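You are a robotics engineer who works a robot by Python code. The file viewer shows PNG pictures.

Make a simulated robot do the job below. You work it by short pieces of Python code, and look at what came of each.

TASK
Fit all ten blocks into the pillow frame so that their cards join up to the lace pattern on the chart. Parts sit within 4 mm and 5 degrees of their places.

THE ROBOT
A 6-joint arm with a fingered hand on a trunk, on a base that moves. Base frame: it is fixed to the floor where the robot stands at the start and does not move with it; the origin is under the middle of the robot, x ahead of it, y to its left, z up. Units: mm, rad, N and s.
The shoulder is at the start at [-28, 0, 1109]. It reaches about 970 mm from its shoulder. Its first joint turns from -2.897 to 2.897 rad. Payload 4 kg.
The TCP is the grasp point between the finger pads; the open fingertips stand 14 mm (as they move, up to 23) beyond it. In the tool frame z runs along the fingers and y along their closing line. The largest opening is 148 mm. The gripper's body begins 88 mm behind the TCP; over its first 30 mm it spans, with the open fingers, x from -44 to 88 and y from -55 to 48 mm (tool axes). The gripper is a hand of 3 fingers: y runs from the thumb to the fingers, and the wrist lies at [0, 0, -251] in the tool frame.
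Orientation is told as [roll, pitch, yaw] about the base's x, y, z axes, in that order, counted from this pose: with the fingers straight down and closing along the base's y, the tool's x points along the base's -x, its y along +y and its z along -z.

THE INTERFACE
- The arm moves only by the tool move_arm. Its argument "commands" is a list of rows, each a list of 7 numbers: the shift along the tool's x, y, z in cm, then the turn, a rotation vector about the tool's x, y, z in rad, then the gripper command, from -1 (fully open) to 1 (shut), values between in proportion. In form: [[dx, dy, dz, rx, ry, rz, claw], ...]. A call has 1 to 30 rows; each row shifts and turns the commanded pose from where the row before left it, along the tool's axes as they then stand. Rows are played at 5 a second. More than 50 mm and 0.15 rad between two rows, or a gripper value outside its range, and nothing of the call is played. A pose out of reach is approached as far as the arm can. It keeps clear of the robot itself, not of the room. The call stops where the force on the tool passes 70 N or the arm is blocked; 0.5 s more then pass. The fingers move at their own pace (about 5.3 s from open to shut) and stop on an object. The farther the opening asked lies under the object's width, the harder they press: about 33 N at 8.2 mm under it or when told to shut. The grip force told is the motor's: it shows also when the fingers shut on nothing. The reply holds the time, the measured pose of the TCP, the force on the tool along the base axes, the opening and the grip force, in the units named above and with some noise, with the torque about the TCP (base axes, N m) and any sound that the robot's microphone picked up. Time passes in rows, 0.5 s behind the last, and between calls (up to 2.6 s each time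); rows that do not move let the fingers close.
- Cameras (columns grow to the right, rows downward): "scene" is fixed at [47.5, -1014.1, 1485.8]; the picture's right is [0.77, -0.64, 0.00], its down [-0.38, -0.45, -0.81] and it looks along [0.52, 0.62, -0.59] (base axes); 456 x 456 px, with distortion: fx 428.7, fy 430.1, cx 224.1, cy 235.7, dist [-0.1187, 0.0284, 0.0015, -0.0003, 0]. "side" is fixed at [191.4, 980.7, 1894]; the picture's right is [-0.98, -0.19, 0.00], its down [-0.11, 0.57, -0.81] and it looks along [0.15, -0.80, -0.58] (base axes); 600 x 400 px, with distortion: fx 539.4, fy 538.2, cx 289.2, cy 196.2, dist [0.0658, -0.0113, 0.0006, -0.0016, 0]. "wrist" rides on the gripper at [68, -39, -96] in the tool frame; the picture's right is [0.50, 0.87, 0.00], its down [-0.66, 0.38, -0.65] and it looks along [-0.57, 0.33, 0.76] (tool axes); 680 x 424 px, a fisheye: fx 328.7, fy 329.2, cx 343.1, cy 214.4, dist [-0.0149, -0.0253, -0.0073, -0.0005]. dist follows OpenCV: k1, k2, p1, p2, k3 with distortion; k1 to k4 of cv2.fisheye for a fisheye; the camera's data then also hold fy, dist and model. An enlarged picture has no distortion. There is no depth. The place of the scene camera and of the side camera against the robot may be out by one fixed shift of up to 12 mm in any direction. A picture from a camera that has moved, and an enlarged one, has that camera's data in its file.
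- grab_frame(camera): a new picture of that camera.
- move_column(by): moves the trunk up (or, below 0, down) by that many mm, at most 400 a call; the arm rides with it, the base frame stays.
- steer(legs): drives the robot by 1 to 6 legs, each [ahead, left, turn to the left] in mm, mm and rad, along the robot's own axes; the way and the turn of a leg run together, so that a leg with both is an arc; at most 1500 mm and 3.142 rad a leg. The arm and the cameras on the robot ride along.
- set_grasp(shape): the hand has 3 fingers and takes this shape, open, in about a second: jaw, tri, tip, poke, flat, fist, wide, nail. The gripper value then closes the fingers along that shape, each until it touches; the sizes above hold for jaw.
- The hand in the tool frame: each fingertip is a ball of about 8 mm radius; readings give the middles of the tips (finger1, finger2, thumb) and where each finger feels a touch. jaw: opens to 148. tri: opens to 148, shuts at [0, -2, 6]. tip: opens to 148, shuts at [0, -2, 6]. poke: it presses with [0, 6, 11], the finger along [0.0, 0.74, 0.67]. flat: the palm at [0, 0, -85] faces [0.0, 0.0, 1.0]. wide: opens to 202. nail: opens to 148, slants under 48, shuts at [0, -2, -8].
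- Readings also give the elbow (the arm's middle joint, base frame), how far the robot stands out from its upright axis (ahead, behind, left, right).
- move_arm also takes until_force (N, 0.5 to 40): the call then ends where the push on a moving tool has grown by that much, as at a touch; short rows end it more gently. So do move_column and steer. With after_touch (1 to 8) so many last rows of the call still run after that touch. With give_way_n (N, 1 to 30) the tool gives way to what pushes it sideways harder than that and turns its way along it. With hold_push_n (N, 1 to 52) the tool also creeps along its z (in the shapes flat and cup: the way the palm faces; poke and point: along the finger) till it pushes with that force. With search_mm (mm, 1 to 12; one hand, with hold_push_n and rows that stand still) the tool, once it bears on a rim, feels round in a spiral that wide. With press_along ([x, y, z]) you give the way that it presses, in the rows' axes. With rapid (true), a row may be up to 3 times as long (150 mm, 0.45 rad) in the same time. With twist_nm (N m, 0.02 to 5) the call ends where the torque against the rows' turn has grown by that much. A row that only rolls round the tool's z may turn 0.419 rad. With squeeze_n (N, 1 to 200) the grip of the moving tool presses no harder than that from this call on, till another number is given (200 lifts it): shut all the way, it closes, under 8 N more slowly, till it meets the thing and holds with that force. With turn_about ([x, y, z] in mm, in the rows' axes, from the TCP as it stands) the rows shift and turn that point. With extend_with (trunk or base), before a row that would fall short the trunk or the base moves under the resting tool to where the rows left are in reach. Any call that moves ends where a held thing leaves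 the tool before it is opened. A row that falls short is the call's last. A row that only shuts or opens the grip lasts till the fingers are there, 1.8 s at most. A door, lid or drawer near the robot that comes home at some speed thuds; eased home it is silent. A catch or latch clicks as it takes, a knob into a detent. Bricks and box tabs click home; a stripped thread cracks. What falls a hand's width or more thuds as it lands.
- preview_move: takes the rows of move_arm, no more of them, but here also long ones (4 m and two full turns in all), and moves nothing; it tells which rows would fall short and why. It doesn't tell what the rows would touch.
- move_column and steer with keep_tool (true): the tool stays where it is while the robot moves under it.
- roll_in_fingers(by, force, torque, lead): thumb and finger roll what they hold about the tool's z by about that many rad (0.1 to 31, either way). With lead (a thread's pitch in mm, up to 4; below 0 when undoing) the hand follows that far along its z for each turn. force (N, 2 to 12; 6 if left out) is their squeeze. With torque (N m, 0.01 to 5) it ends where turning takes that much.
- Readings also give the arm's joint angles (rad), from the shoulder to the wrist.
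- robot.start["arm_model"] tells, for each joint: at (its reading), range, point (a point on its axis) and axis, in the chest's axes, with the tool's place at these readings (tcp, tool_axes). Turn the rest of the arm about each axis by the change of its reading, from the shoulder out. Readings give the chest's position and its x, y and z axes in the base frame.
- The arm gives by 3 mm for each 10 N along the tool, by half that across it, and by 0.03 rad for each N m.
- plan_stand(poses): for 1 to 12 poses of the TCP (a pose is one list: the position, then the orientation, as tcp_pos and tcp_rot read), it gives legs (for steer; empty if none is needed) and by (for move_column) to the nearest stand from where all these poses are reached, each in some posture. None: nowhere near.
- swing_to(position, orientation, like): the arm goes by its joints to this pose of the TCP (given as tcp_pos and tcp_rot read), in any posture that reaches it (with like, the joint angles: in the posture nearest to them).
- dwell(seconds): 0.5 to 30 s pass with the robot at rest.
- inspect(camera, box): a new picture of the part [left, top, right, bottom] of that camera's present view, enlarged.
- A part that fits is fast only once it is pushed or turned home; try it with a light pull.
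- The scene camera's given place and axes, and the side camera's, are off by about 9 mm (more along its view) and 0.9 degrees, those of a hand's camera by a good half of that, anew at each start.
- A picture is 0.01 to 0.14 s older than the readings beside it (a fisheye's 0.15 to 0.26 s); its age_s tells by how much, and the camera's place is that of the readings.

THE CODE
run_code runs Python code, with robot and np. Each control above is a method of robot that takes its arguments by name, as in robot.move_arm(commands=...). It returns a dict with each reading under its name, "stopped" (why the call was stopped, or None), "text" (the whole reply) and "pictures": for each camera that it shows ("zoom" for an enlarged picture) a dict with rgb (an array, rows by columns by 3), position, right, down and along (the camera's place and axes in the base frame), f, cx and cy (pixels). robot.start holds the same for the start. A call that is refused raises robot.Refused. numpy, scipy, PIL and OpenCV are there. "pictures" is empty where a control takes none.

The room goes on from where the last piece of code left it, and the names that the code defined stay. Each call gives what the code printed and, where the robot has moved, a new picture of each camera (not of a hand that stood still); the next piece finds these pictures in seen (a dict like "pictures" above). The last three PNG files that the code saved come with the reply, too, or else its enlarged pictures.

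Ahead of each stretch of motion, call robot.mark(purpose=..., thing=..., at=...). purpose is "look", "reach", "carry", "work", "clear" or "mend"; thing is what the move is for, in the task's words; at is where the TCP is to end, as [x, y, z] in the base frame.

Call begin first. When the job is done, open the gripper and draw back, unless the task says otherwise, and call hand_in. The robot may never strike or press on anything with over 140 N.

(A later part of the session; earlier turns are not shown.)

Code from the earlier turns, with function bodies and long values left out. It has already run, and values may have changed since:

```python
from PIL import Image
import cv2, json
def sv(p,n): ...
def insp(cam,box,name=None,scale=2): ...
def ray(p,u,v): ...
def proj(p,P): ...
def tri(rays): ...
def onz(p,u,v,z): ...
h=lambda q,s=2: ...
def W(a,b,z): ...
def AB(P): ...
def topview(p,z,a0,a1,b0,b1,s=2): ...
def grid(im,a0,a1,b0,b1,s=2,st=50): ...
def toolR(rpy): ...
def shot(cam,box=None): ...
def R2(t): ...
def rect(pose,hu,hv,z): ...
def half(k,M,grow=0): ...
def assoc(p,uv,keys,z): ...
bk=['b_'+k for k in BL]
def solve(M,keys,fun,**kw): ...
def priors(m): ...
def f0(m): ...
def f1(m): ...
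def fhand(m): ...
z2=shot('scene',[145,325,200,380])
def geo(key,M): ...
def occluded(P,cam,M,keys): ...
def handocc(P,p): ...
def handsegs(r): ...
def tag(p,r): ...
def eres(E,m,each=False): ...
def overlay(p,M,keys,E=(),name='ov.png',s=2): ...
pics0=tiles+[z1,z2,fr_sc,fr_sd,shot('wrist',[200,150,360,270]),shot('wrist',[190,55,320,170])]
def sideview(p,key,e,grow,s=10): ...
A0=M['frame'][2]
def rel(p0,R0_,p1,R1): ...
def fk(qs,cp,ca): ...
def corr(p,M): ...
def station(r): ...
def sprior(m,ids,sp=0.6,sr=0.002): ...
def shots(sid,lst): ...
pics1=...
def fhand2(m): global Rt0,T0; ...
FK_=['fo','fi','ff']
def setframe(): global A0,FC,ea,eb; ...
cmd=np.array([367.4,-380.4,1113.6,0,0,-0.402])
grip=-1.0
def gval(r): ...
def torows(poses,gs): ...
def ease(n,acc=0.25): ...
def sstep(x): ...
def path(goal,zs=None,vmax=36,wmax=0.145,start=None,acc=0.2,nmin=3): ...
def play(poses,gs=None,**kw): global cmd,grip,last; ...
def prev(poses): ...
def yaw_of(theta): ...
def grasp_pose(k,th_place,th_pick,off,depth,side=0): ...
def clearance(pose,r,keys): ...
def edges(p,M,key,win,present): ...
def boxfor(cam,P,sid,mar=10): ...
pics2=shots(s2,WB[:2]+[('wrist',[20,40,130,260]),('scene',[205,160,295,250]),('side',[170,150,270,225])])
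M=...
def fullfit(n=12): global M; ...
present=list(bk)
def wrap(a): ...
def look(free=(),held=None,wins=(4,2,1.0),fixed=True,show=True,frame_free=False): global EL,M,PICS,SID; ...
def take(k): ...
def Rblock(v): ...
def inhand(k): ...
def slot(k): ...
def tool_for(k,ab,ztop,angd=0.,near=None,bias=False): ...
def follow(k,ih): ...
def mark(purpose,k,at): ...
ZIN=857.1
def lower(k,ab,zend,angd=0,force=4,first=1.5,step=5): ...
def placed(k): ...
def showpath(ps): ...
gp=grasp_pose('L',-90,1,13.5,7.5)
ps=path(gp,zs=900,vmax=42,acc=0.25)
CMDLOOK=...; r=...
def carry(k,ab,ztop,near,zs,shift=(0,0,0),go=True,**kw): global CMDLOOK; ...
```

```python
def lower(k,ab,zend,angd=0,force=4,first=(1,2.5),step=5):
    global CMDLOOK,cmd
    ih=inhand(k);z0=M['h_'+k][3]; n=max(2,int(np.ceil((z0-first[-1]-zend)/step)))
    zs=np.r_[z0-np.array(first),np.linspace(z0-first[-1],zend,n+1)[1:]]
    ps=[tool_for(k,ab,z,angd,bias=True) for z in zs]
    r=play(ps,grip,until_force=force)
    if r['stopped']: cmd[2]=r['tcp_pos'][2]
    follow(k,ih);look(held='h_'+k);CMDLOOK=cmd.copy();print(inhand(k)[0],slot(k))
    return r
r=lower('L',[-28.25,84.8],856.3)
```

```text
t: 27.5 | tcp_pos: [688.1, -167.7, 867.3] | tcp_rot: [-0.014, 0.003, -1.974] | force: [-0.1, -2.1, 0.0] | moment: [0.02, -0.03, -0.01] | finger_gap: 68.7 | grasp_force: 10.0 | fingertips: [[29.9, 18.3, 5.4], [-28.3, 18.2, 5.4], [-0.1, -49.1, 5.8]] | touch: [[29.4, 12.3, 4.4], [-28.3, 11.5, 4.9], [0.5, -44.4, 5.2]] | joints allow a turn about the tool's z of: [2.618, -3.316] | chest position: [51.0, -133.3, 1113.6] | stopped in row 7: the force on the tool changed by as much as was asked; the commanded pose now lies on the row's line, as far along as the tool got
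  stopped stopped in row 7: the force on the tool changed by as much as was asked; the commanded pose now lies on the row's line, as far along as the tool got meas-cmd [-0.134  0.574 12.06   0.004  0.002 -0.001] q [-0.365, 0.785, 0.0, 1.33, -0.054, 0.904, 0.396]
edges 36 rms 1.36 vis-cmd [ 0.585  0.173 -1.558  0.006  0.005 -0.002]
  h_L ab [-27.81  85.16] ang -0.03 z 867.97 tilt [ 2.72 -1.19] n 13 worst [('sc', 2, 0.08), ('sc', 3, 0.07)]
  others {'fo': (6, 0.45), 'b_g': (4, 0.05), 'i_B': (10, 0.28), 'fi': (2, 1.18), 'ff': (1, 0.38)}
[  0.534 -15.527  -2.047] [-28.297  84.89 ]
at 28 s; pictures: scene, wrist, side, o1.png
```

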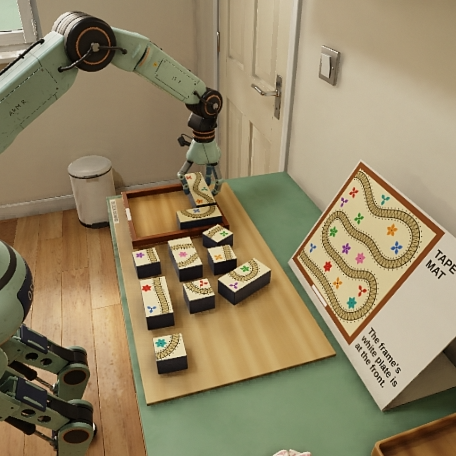

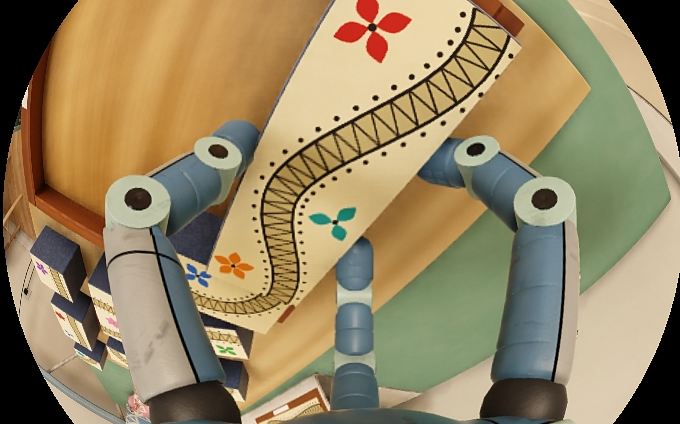

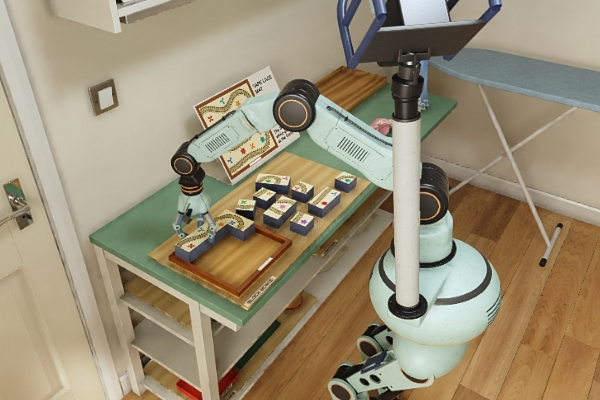

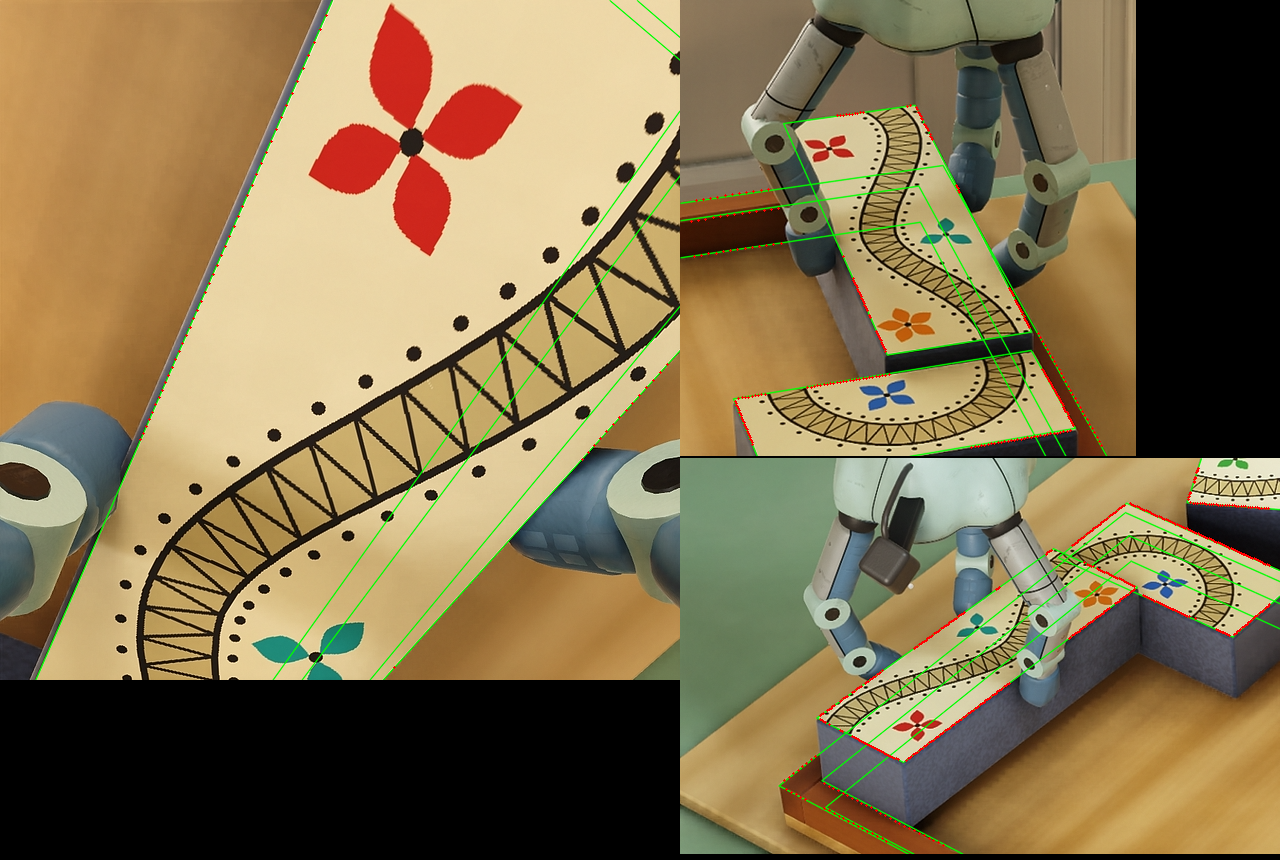

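```python
Mb=dict(M)
sid=SID
ex=shots(sid,[('side',[160,225,230,272]),('side',[205,200,275,247]),('side',[200,250,300,305]),('scene',[165,160,240,235]),('scene',[115,180,190,255]),('wrist',[20,30,120,240]),('wrist',[460,0,560,90]),('wrist',[180,230,300,340])])
keys=present+['h_L']
Ex=[x for p in ex+PICS for k in keys+FK_ for x in edges(p,M,k,1.5,keys)]
m,s=solve(M,['s_%d'%sid,'h_L','i_B','frame'],lambda m:np.r_[eres(Ex,m),sprior(m,[sid],0.8,0.004)],loss='soft_l1')
for k in ['h_L','i_B','frame']: print(k,AB(m[k]),np.degrees(wrap(m[k][2]-A0)),m[k][3:])
for x,r in zip(Ex,eres(Ex,m,each=True)):
    if x[1][0]=='f': print(x[0]['cam'],x[1],x[2],len(r),round(r.mean(),2),end=' | ')
Image.fromarray(ex[0]['rgb']).resize((1200,800),Image.LANCZOS).save('z1.png');sv(ex[6],'z2.png');sv(ex[7],'z3.png')
```

```text
h_L [-27.758  85.071] 0.015000048156115943 [867.994   0.047  -0.024]
i_B [85.347 56.358] -0.17754225859735434 []
frame [0.005 0.264] 0.024810786927582807 []
side fo 2 8 0.17 | side fo 3 29 -0.97 | side fi 3 36 0.65 | side fo 1 24 0.39 | side fi 1 24 -0.69 | side ff 1 24 -0.12 | side fo 0 75 -0.23 | side fo 3 35 -0.27 | side fi 0 40 0.63 | side fi 3 40 0.71 | scene fo 1 33 -1.03 | scene fo 2 38 -0.06 | scene fo 3 15 1.14 | scene fi 1 18 0.18 | scene fi 3 16 -1.04 | scene ff 3 17 0.09 | scene fo 0 52 -0.47 | scene fo 1 48 -1.15 | scene fo 3 60 1.16 | scene fi 0 27 1.65 | scene fi 1 37 0.32 | scene fi 3 55 -1.17 | scene ff 3 56 -0.06 | wrist fo 1 21 -1.05 | wrist fo 3 18 -0.36 | wrist fi 0 32 0.78 | wrist fi 1 16 0.81 | wrist fi 3 6 -0.27 | wrist ff 1 9 -1.53 | wrist ff 3 34 -0.38 | wrist fo 3 12 0.04 | wrist fo 2 5 0.23 | wrist fo 3 12 0.03 | wrist fo 2 5 0.26 | scene fo 2 28 0.06 | scene fo 3 11 0.81 | scene fi 3 13 -1.46 | scene ff 3 13 -0.39 | side fo 2 8 0.21 | side fo 3 19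 -0.58 | side fi 3 26 0.87 |
at 28 s; pictures: z1.png, z2.png, z3.png
```

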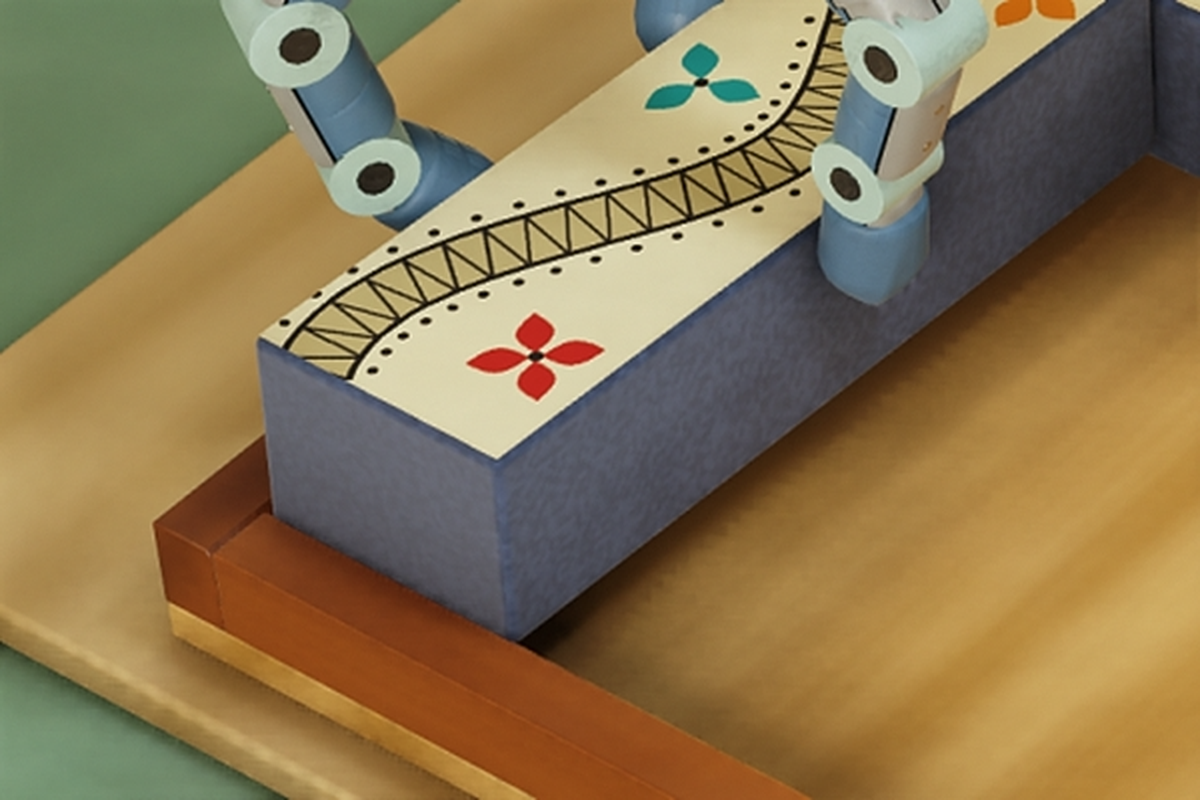

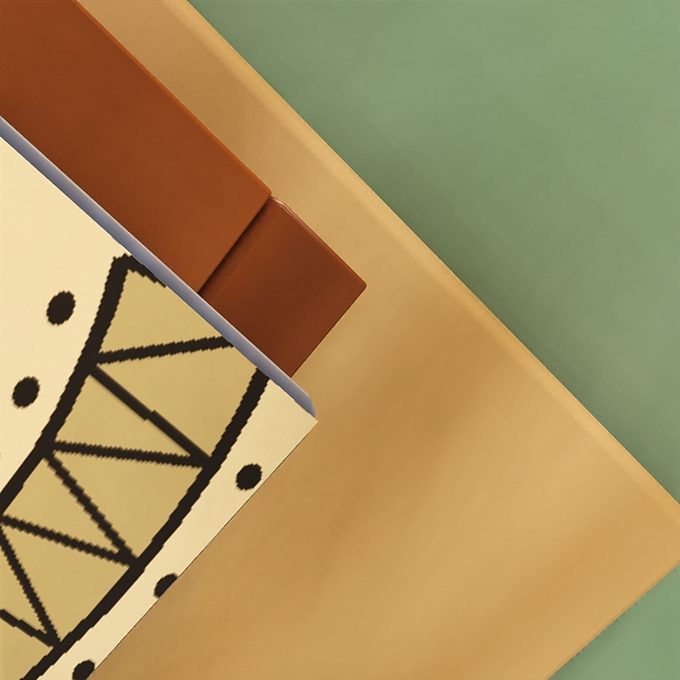

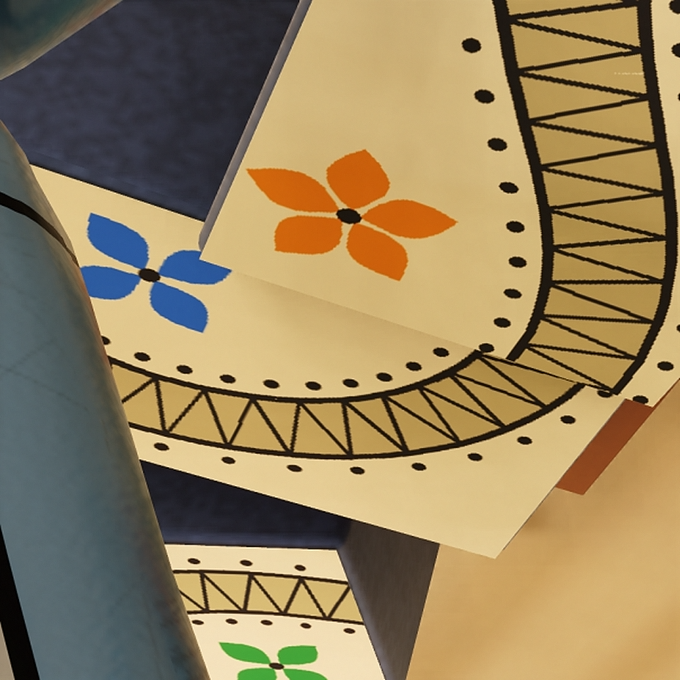

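```python
_geo=geo
def geo(key,M):
    f=M['fdim']
    if key=='fo': return rect(M['frame'],f[0],f[0],f[2])
    if key=='fi': return rect(M['frame'],f[1],f[1],f[4])
    if key=='ff': return rect(M['frame'],f[1],f[1],f[3])
    return _geo(key,M)
M['fdim']=np.array([127.4,113.4,835,817,833.2])
_edges=edges
def edges(p,M,key,win,present):
    out=_edges(p,M,key,win,present)
    if key=='fi':
        C=geo(key,M);pos=corr(p,M)['position'];o=[]
        for x in out:
            mid=(C[x[2]]+C[(x[2]+1)%4])/2;n=mid-C.mean(0);n/=np.linalg.norm(n)
            if (pos-mid)@n<0.5*(pos[2]-mid[2]): o.append(x)
        return o
    return out
for it in range(2):
    Ef=[x for p in pics0+pics1+pics2 for k in FK_ for x in edges(p,M,k,0.8,bk)]
    M,s=solve(M,['frame','fdim'],lambda m:eres(Ef,m),loss='soft_l1')
    print(M['fdim'],AB(M['frame']),np.degrees(M['frame'][2]-A0),np.sqrt(np.mean(s.fun**2)))
for x,r in zip(Ef,eres(Ef,M,each=True)): print(x[0]['cam'][:2],x[1],x[2],round(r.mean(),2),end=' | ')
setframe()
Ex=[x for p in ex+PICS for k in keys+FK_ for x in edges(p,M,k,1.0,keys)]
m,s=solve(M,['s_%d'%sid,'h_L','i_B','frame'],lambda m:np.r_[eres(Ex,m),sprior(m,[sid],0.8,0.004)],loss='soft_l1')
print('\n',np.sqrt(np.mean(s.fun**2)))
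for k in ['h_L','i_B','frame']: print(k,AB(m[k]),np.degrees(wrap(m[k][2]-A0)),m[k][3:])
for x,r in zip(Ex,eres(Ex,m,each=True)):
    if x[1][0]=='f': print(x[0]['cam'][:2],x[1],x[2],round(r.mean(),2),end=' | ')
# block outline against the card, in the close view of the first block
p=pics2[0];q=corr(p,M);im=p['rgb'][30:130,270:390];im=cv2.resize(im,None,fx=8,fy=8,interpolation=cv2.INTER_CUBIC)
for g,z,col in [(0,0,(0,255,0)),(0.6,-1.8,(255,0,0)),(0.6,-38.5,(255,0,0)),(1.0,-1.8,(0,0,255)),(1.0,-38.5,(0,0,255))]:
    C=rect(M['b_B'],*half('B',M,g),M['bdim'][2]+z);uv=(proj(q,C)-[270,30]+0.5)*8-0.5;cv2.polylines(im,[np.int32(uv)],True,col,1)
Image.fromarray(im).save('z1.png')
Image.fromarray(sideview(z2,'b_t',0,0.6)).save('z2.png')
```

```text
[127.356 113.485 834.776 817.128 833.368] [0.057 0.003] 0.003462008667456437 0.6221984226483779
[127.356 113.486 834.777 817.128 833.368] [0.057 0.004] 0.0020018834600518337 0.6210895915108332
sc fo 0 -0.62 | sc fo 1 0.26 | sc fo 3 -0.15 | sc fi 0 -0.11 | sc fi 3 -0.2 | sc ff 3 -0.4 | sc fo 1 0.11 | sc fo 2 0.12 | sc fo 3 -0.04 | sc fi 2 -0.05 | sc fi 3 -0.06 | sc ff 2 0.07 | sc ff 3 -0.17 | sc fo 0 -0.57 | sc fo 1 0.02 | sc fi 0 -0.04 | si fo 0 0.11 | si fo 1 -0.06 | si fo 2 0.02 | si fo 3 0.0 | si fi 1 0.12 | si fi 2 0.01 | si ff 1 0.14 | si ff 2 0.05 | si fo 0 0.05 | si fo 1 0.15 | si fo 2 0.07 | si fi 1 0.07 | si fi 2 0.01 | si ff 1 0.09 | si ff 2 0.03 | si fo 1 0.09 | si fo 2 0.01 | si fi 1 0.0 | si fi 2 -0.05 | si ff 1 0.01 | si ff 2 -0.04 | si fo 0 0.05 | si fo 1 0.03 | si fi 1 -0.0 | si ff 1 -0.0 | wr fo 0 0.28 | wr fo 1 -0.4 | wr fo 2 -0.18 | wr fo 3 -0.06 | wr fi 0 -0.06 | wr fi 1 -0.12 | wr fi 2 -0.16 | wr fi 3 -0.08 | wr ff 2 -0.14 | wr ff 3 -0.01 | wr fo 0 0.29 | wr fo 1 0.57 | wr fi 0 -0.46 | wr fi 1 1.41 | sc fo 0 -0.68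 | sc fo 1 -0.21 | sc fo 2 0.06 | sc fo 3 0.32 | sc fi 0 1.32 | sc fi 2 -0.13 | sc fi 3 0.22 | sc ff 2 0.0 | sc ff 3 0.11 | si fo 0 0.04 | si fo 1 0.21 | si fo 2 0.16 | si fo 3 -0.01 | si fi 1 0.16 | si fi 2 0.11 | si ff 1 0.11 | si ff 2 0.16 | wr fo 0 0.24 | wr fo 2 0.08 | wr fo 3 0.29 | wr fi 0 0.03 | wr fi 2 0.09 | wr fi 3 0.28 | wr ff 2 0.06 | wr ff 3 0.33 | wr fo 0 0.1 | wr fo 1 -0.4 | wr fi 0 -0.02 | wr fi 1 -0.22 | wr fo 1 -0.12 | wr fo 1 -0.01 | wr fo 2 0.09 | wr fi 2 0.01 | wr ff 2 0.09 | wr fo 0 -0.46 | wr fo 1 0.11 | wr fo 2 -0.01 | wr fo 3 0.04 | wr fi 0 -0.02 | wr fi 2 -0.07 | wr fi 3 -0.04 | wr ff 2 -0.0 | wr ff 3 -0.07 | si fo 0 0.12 | si fo 1 0.08 | si fi 1 0.02 | si ff 1 0.04 | wr fo 1 -0.09 | wr fo 2 -0.17 | wr fi 1 -0.04 | wr fi 2 -0.03 | wr ff 1 0.02 | wr fo 1 -0.11 | wr fo 2 -0.17 | wr fi 1 -0.04 | wr fi 2 -0.02 | wr ff 1 0.0 | wr fo 1 -0.12 | wr fo 2 -0.29 | wr fi 1 -0.06 | wr fi 2 -0.09 | wr ff 1 -0.04 | sc fo 1 0.17 | sc fo 2 0.13 | sc fi 2 -0.06 | sc ff 2 0.07 | si fo 1 0.03 | si fo 2 -0.04 | si fi 1 -0.1 | si fi 2 -0.14 | si ff 1 -0.12 | si ff 2 -0.11 | 
 1.0199427585651468
h_L [-27.808  85.061] 0.01471461326830757 [867.999   0.047  -0.025]
i_B [85.286 56.351] -0.17405481448940846 []
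frame [-0.012  0.039] -0.009957050718022973 []
si fo 2 -0.17 | si fo 3 -0.35 | si fo 1 -0.16 | si fi 1 -0.12 | si ff 1 -0.14 | si fo 0 0.04 | si fo 3 0.29 | sc fo 1 -0.14 | sc fo 2 -0.02 | sc fo 3 0.12 | sc fi 3 0.22 | sc ff 3 0.03 | sc fo 0 -0.23 | sc fo 1 -0.19 | sc fo 3 0.1 | sc fi 0 -0.08 | sc fi 3 0.06 | sc ff 3 -0.15 | wr fo 0 0.18 | wr fo 3 -0.45 | wr fi 0 0.57 | wr fi 1 -1.92 | wr fi 3 -0.21 | wr ff 3 -0.23 | wr fo 3 0.04 | wr fo 2 0.32 | wr fo 3 0.02 | wr fo 2 0.32 | sc fo 2 0.09 | sc fo 3 -0.21 | sc fi 3 -0.2 | sc ff 3 -0.46 | si fo 2 -0.14 | si fo 3 0.03 |
at 28 s; pictures: z1.png, z2.png
```

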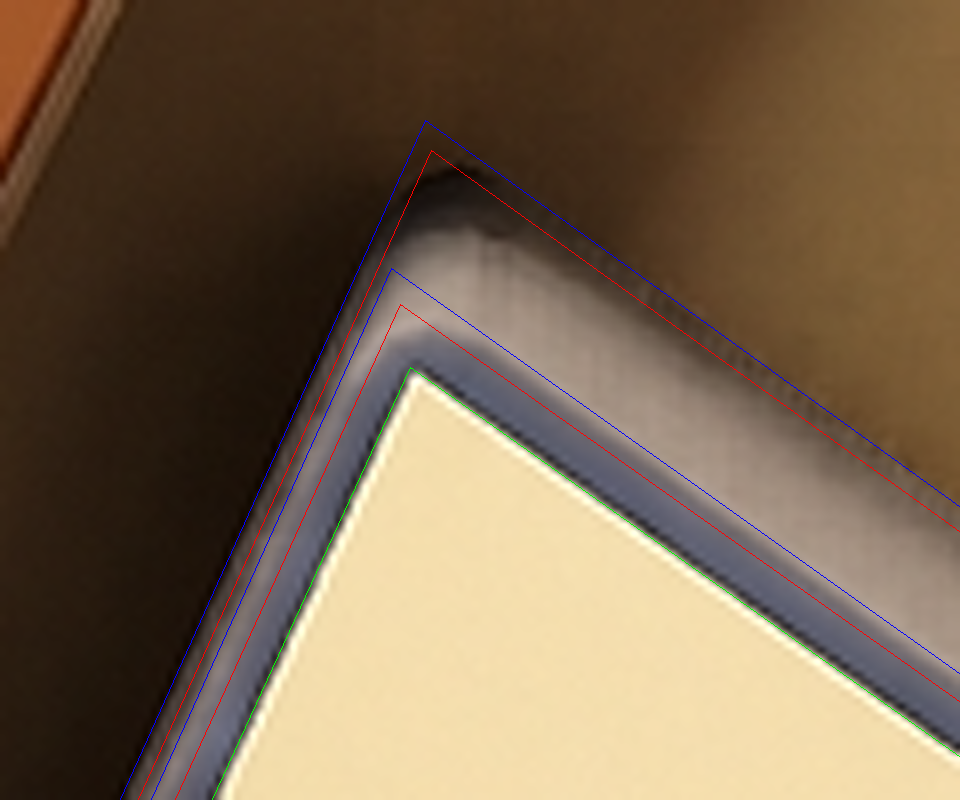

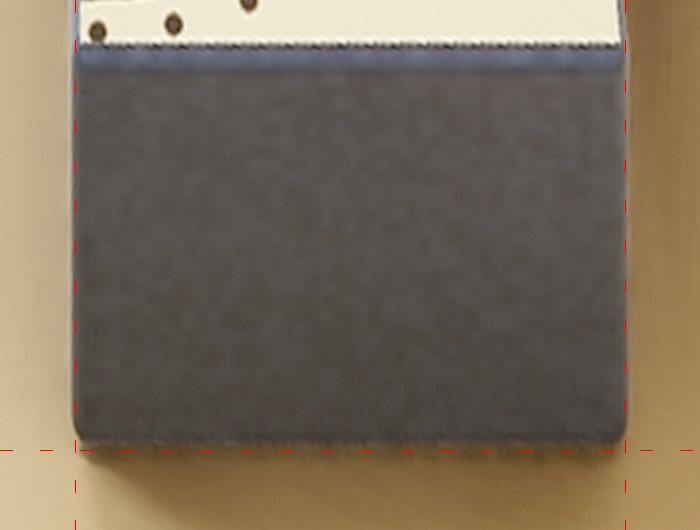

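```python
for k in ['s_%d'%sid,'h_L','i_B']: M[k]=m[k]
cmd[2]=866.2;CMDLOOK=cmd.copy()
ih=inhand('L');goal=tool_for('L',[-27.9,84.5],870.5,bias=True);print(goal-cmd)
ps=[cmd+(goal-cmd)*t for t in (0.2,0.55,0.85,1,1)]
mark('mend','L',goal)
r=play(ps,grip,until_force=6)
follow('L',ih);look(free=['i_B'],held='h_L');CMDLOOK=cmd.copy();print(inhand('L'))
```

```text
[-0.534  0.203  2.473 -0.004 -0.053 -0.   ]
t: 28.7 | tcp_pos: [688.5, -166.5, 869.7] | tcp_rot: [-0.025, -0.046, -1.971] | force: [0.2, -1.5, 0.8] | moment: [0.08, 0.05, 0.08] | finger_gap: 68.7 | grasp_force: 10.1 | fingertips: [[29.9, 18.3, 5.4], [-28.1, 16.4, 4.7], [-0.1, -49.1, 5.8]] | touch: [[30.4, 11.3, 5.1], [-28.4, 12.1, 5.3], [0.4, -44.4, 5.8]] | joints allow a turn about the tool's z of: [2.443, -3.316] | chest position: [50.9, -133.2, 1113.6]
  stopped None meas-cmd [ 0.799  1.571  1.027 -0.003  0.005  0.002] q [-0.384, 0.799, 0.0, 1.293, -0.108, 0.956, 0.447]
edges 48 rms 0.33 vis-cmd [ 0.612  1.269  0.542 -0.005  0.008 -0.   ]
  i_B ab [85.25 56.36] ang -0.17  n 10 worst [('sc', 1, -0.18), ('sc', 3, 0.16)]
  h_L ab [-29.    84.14] ang -0.12 z 871.41 tilt [0.22 0.18] n 13 worst [('sc', 3, 0.09), ('si', 0, 0.03)]
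  others {'ff': (3, 0.07), 'fo': (7, 0.08), 'b_g': (9, 0.04), 'fi': (2, 0.15), 'b_P': (2, 0.07), 'b_o': (2, 0.01)}
(array([  0.6  , -15.597,  -1.801]), array([[-0.999, -0.   , -0.046],
       [ 0.001,  1.   , -0.023],
       [ 0.046, -0.023, -0.999]]))
at 29 s; pictures: scene, wrist, side, o1.png
```

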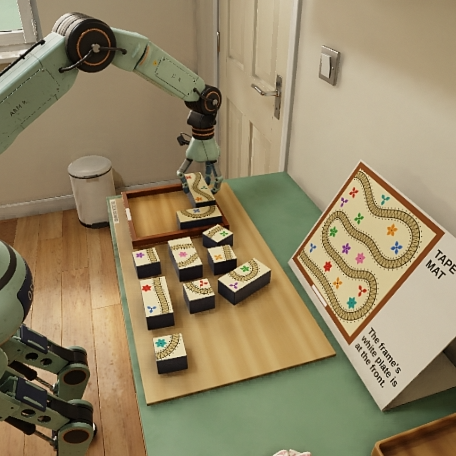

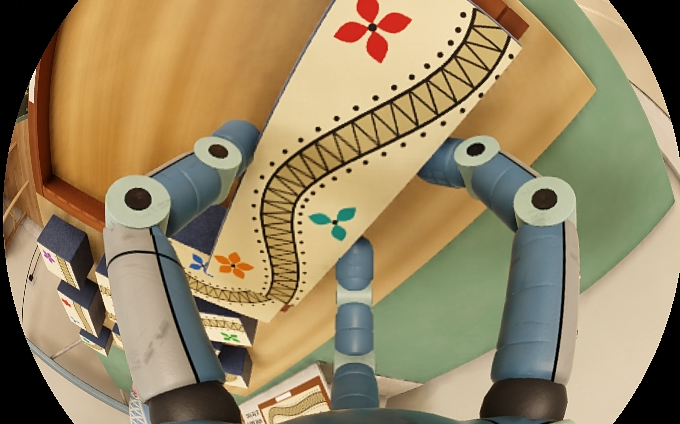

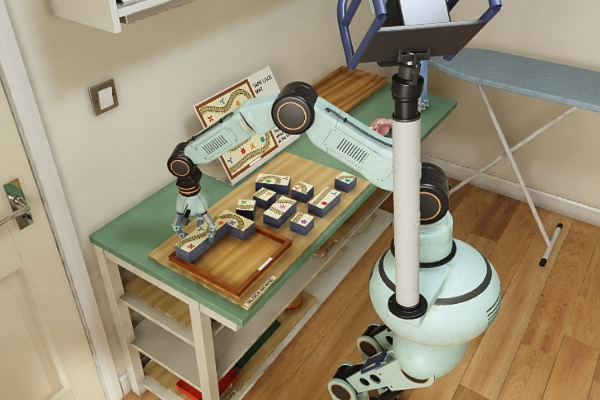

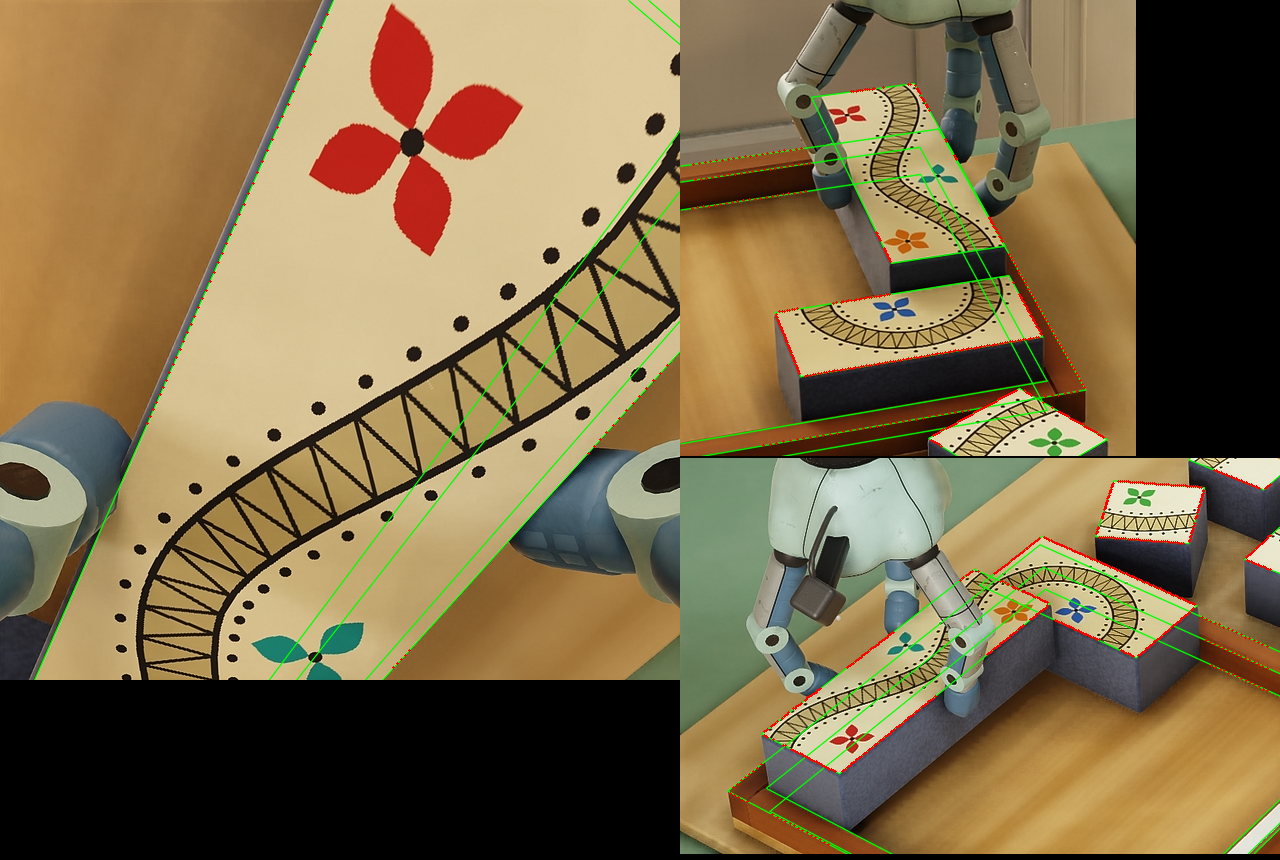

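```python
mark('carry','L',tool_for('L',slot('L'),ZIN))
r=lower('L',[-27.7,84.8],856.5,first=(0.3,1.5),step=4,force=5)
```

```text
t: 30.2 | tcp_pos: [687.9, -168.8, 854.9] | tcp_rot: [-0.019, -0.054, -1.972] | force: [-0.7, -0.2, 1.9] | moment: [0.16, 0.04, 0.03] | finger_gap: 68.7 | grasp_force: 10.7 | fingertips: [[29.9, 18.3, 5.4], [-28.1, 16.4, 4.7], [-0.1, -49.1, 5.8]] | touch: [[30.4, 11.6, 4.6], [-27.9, 11.7, 4.7], [-0.2, -43.7, 6.1]] | joints allow a turn about the tool's z of: [2.443, -3.316] | chest position: [50.9, -133.2, 1113.7]
  stopped None meas-cmd [ 0.085  0.708  1.068 -0.001 -0.    -0.001] q [-0.384, 0.822, 0.0, 1.295, -0.124, 0.932, 0.457]
edges 37 rms 0.64 vis-cmd [ 0.656  0.979  1.594 -0.002 -0.002 -0.002]
  h_L ab [-27.7   85.03] ang 0.0 z 857.02 tilt [-0.16 -0.26] n 13 worst [('wr', 2, 0.26), ('si', 2, -0.18)]
  others {'fo': (8, 0.07), 'b_g': (4, 0.08), 'i_B': (10, 0.05), 'fi': (1, 0.08), 'ff': (1, 0.27)}
[  0.824 -15.511  -1.333] [-28.297  84.89 ]
at 30 s; pictures: scene, wrist, side, o1.png
```

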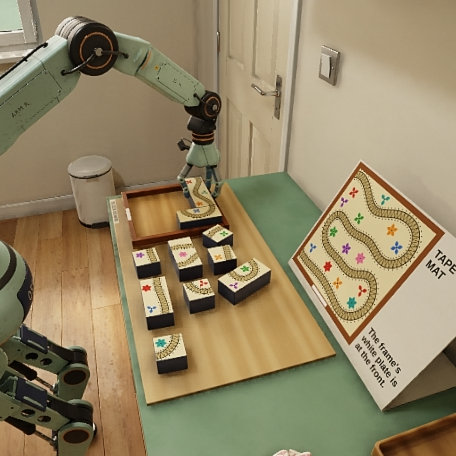

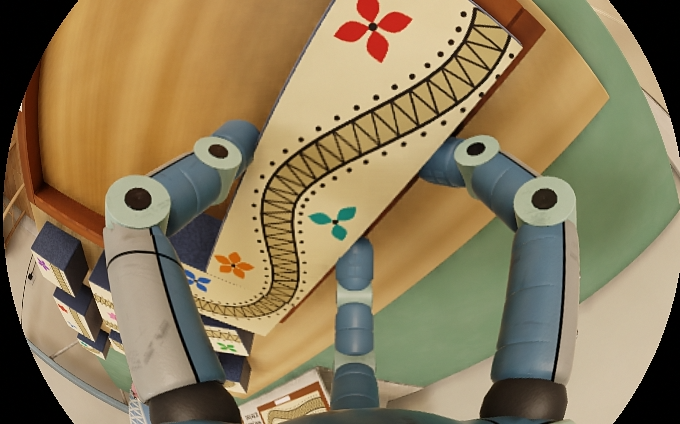

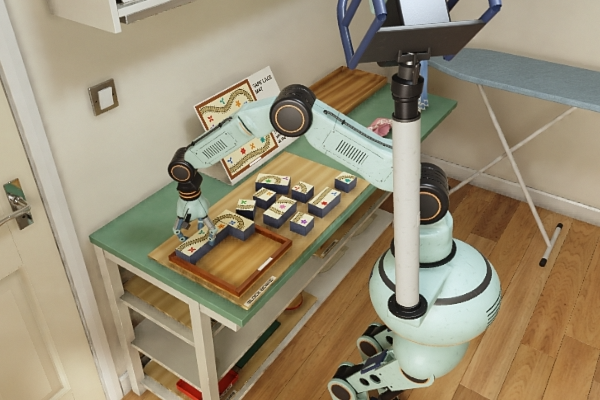

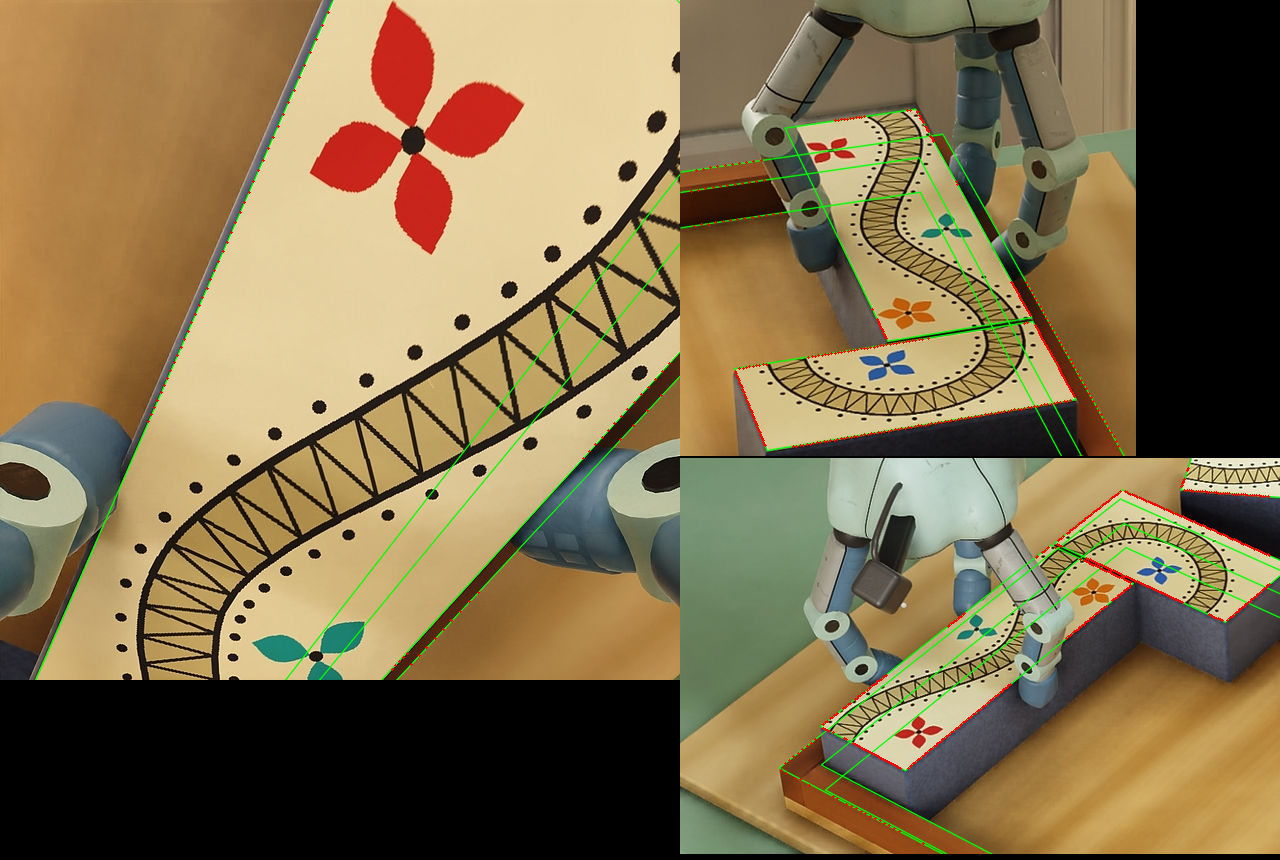

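```python
def release(k,r_open,chk=True):
    global CMDLOOK
    mark('clear',k,cmd+np.array([0,0,45,0,0,0]))
    r=play([cmd.copy()],gval(r_open))
    M['h_'+k][3:]=[ZIN,0,0]
    look(held='h_'+k);CMDLOOK=cmd.copy();placed(k)
    return r
release('L',54)
gp=grasp_pose('r',-90,-178,3,7.5);print(gp,clearance(gp,47,present))
ps=path(gp,zs=900,vmax=42,acc=0.25);prev(ps);showpath(ps)
```

```text
t: 31.4 | tcp_pos: [689.2, -169.3, 854.2] | tcp_rot: [-0.018, -0.058, -1.974] | force: [-0.7, -0.3, 0.4] | mean force: [0.14, -0.06, 0.89] | moment: [0.02, 0.0, -0.01] | finger_gap: 93.5 | grasp_force: 0.0 | fingertips: [[47.3, 27.3, 6.4], [-46.5, 27.7, 5.4], [0.0, -54.0, 5.8]] | joints allow a turn about the tool's z of: [2.443, -3.316] | chest position: [51.0, -133.1, 1113.6]
  stopped None meas-cmd [ 1.385  0.208  0.368 -0.    -0.004 -0.003] q [-0.386, 0.822, 0.0, 1.297, -0.126, 0.929, 0.459]
edges 36 rms 0.5 vis-cmd [ 0.533  1.077 -0.491 -0.002 -0.002 -0.003]
  h_L ab [-27.6   84.59] ang -0.11 z 856.96 tilt [-0.    0.01] n 13 worst [('sc', 3, 0.08), ('sc', 2, 0.06)]
  others {'fo': (8, 0.12), 'b_g': (3, 0.06), 'i_B': (10, 0.06), 'fi': (1, 0.11), 'ff': (1, 0.27)}
[ 431.191 -479.502  847.627    0.       0.      -3.507] [[(5.0, 'b_r'), (15.2, 'b_G')], [(5.0, 'b_r'), (15.7, 'b_R')], [(8.3, 'b_r'), (23.9, 'b_P')]]
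17 rows: every row is in reach
[[ -26.  -26.  -23.    9.   45.   81.  117.  153.  190.  226.  262.  298.  334.  359.  360.  360.  360.]
 [ 100.  100.   99.   90.   79.   68.   58.   47.   36.   25.   14.    4.   -7.  -15.  -15.  -15.  -15.]
 [ 859.  872.  893.  900.  900.  900.  900.  900.  900.  900.  900.  900.  900.  887.  866.  852.  848.]
 [ -90.  -90.  -91.  -98. -106. -114. -123. -131. -139. -147. -156. -164. -172. -178. -178. -178. -178.]]
at 31 s; pictures: scene, wrist, side, o1.png
```

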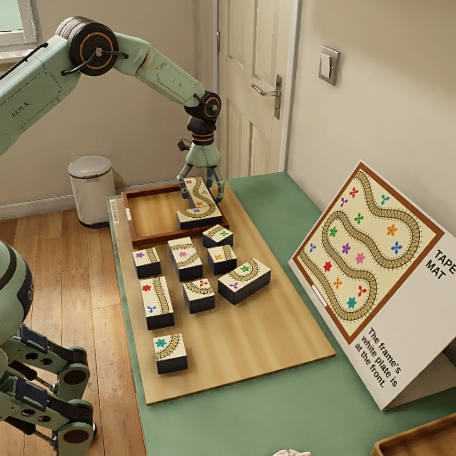

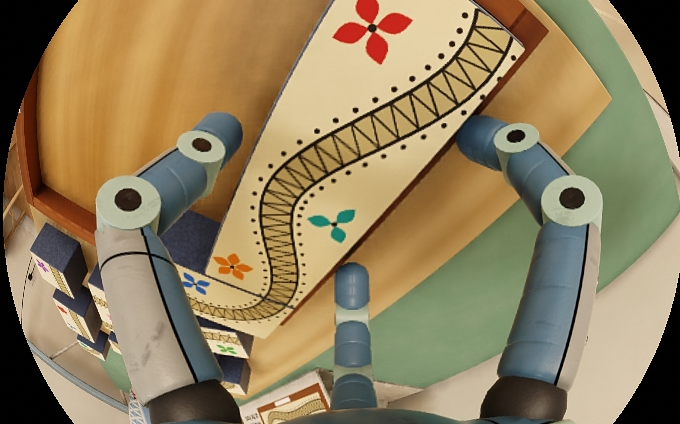

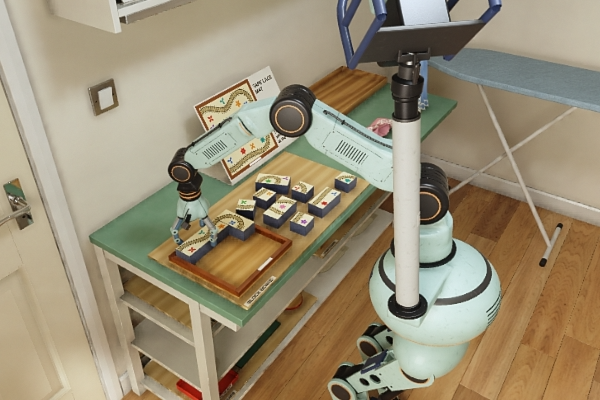

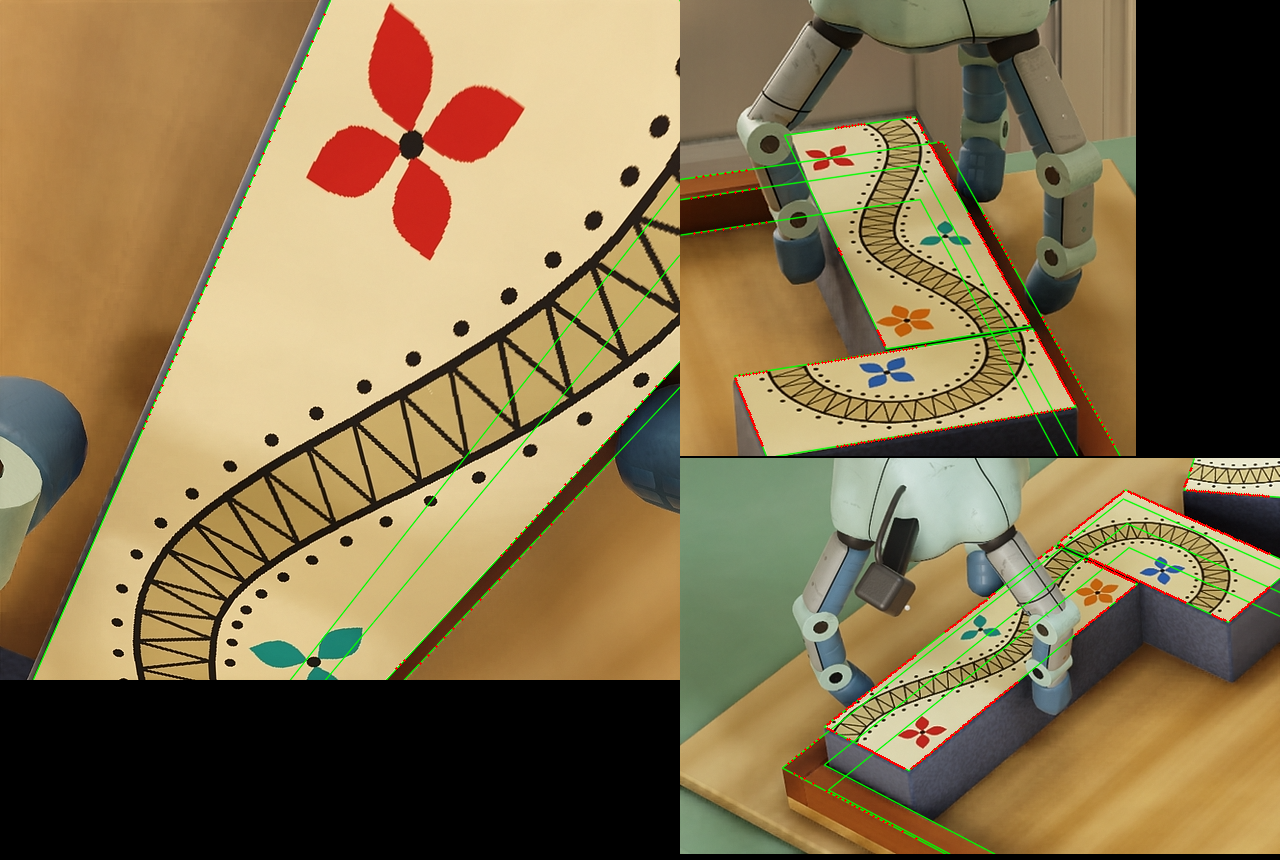

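```python
ZIN=857.0;M['bdim'][3]=857.0
def pick(k,gp,r_open,g_close,sq,zs=900,pre=None):
    global CMDLOOK
    ps=path(gp,zs=zs,vmax=42,acc=0.25)
    if len(ps)>30: ps=path(gp,zs=zs,vmax=46,wmax=0.149,acc=0.1)
    prev(ps)
    gs=[grip]*3+[gval(r_open)]*(len(ps)-3)
    mark('reach',k,gp);r=play(ps,gs)
    look(free=['b_'+k],show=False);cl=clearance(M['s_%d'%SID],r_open,present);print(cl)
    if r['stopped'] is None and abs(r['force'][2])<3.5 and 'touch' not in r:
        r=play([gp],g_close,squeeze_n=sq)
        take(k);look(held='h_'+k,wins=(7,3,1));CMDLOOK=cmd.copy();print(inhand(k))
pick('r',gp,47,gval(30),12)
```

```text
17 rows: every row is in reach
t: 35.2 | tcp_pos: [430.9, -478.4, 849.3] | tcp_rot: [-0.009, -0.001, 2.774] | force: [0.3, -0.2, 0.0] | moment: [0.0, 0.0, 0.02] | finger_gap: 77.8 | grasp_force: 0.1 | fingertips: [[39.3, 23.5, 5.9], [-41.4, 22.9, 5.6], [-0.6, -47.3, 6.4]] | joints allow a turn about the tool's z of: [1.92, -4.014] | chest position: [51.1, -133.1, 1113.6]
  stopped None meas-cmd [-0.291  1.102  1.673 -0.009 -0.001 -0.002] q [0.36, 0.562, 0.0, 1.88, 0.105, 0.565, 1.093]
edges 37 rms 0.96 vis-cmd [ 1.699  0.622  1.713 -0.007  0.001 -0.004]
  b_r ab [356.94 -15.03] ang -88.01  n 9 worst [('si', 2, -0.27), ('si', 1, 0.14)]
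  others {'b_G': (7, 0.04), 'b_P': (6, 0.19), 'b_p': (1, 0.03), 'b_R': (8, 0.14), 'b_t': (4, 0.04), 'b_o': (2, 0.23)}
[[(6.3, 'b_r'), (13.6, 'b_G')], [(3.7, 'b_r'), (16.9, 'b_R')], [(9.5, 'b_r'), (22.7, 'b_P')]]
t: 36.2 | tcp_pos: [430.8, -478.3, 849.5] | tcp_rot: [-0.007, -0.001, 2.774] | force: [0.0, 0.0, 0.7] | mean force: [0.13, 0.1, -0.18] | moment: [0.0, 0.04, -0.01] | finger_gap: 58.9 | grasp_force: 12.1 | fingertips: [[33.5, 17.7, 5.9], [-32.5, 17.6, 5.8], [0.6, -34.5, 4.8]] | touch: [[28.4, 18.7, 5.8], [-27.4, 17.9, 5.7], [0.5, -29.6, 4.4]] | joints allow a turn about the tool's z of: [1.92, -4.014] | chest position: [51.0, -133.1, 1113.6]
  stopped None meas-cmd [-0.391  1.202  1.873 -0.007 -0.001 -0.002] q [0.36, 0.562, 0.0, 1.881, 0.103, 0.565, 1.093]
edges 38 rms 0.93 vis-cmd [ 1.69   0.684  0.23  -0.006  0.002 -0.004]
  h_r ab [356.88 -14.21] ang -87.31 z 849.82 tilt [ 0.23 -0.28] n 10 worst [('si', 2, 0.12), ('sc', 0, -0.06)]
  others {'b_G': (7, 0.05), 'b_P': (6, 0.18), 'b_p': (1, 0.03), 'b_R': (8, 0.14), 'b_t': (4, 0.04), 'b_o': (2, 0.23)}
(array([-0.528, -1.85 , -1.954]), array([[-1.   ,  0.015, -0.001],
       [ 0.015,  1.   , -0.001],
       [ 0.001, -0.001, -1.   ]]))
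at 36 s; pictures: scene, wrist, side, o1.png
```

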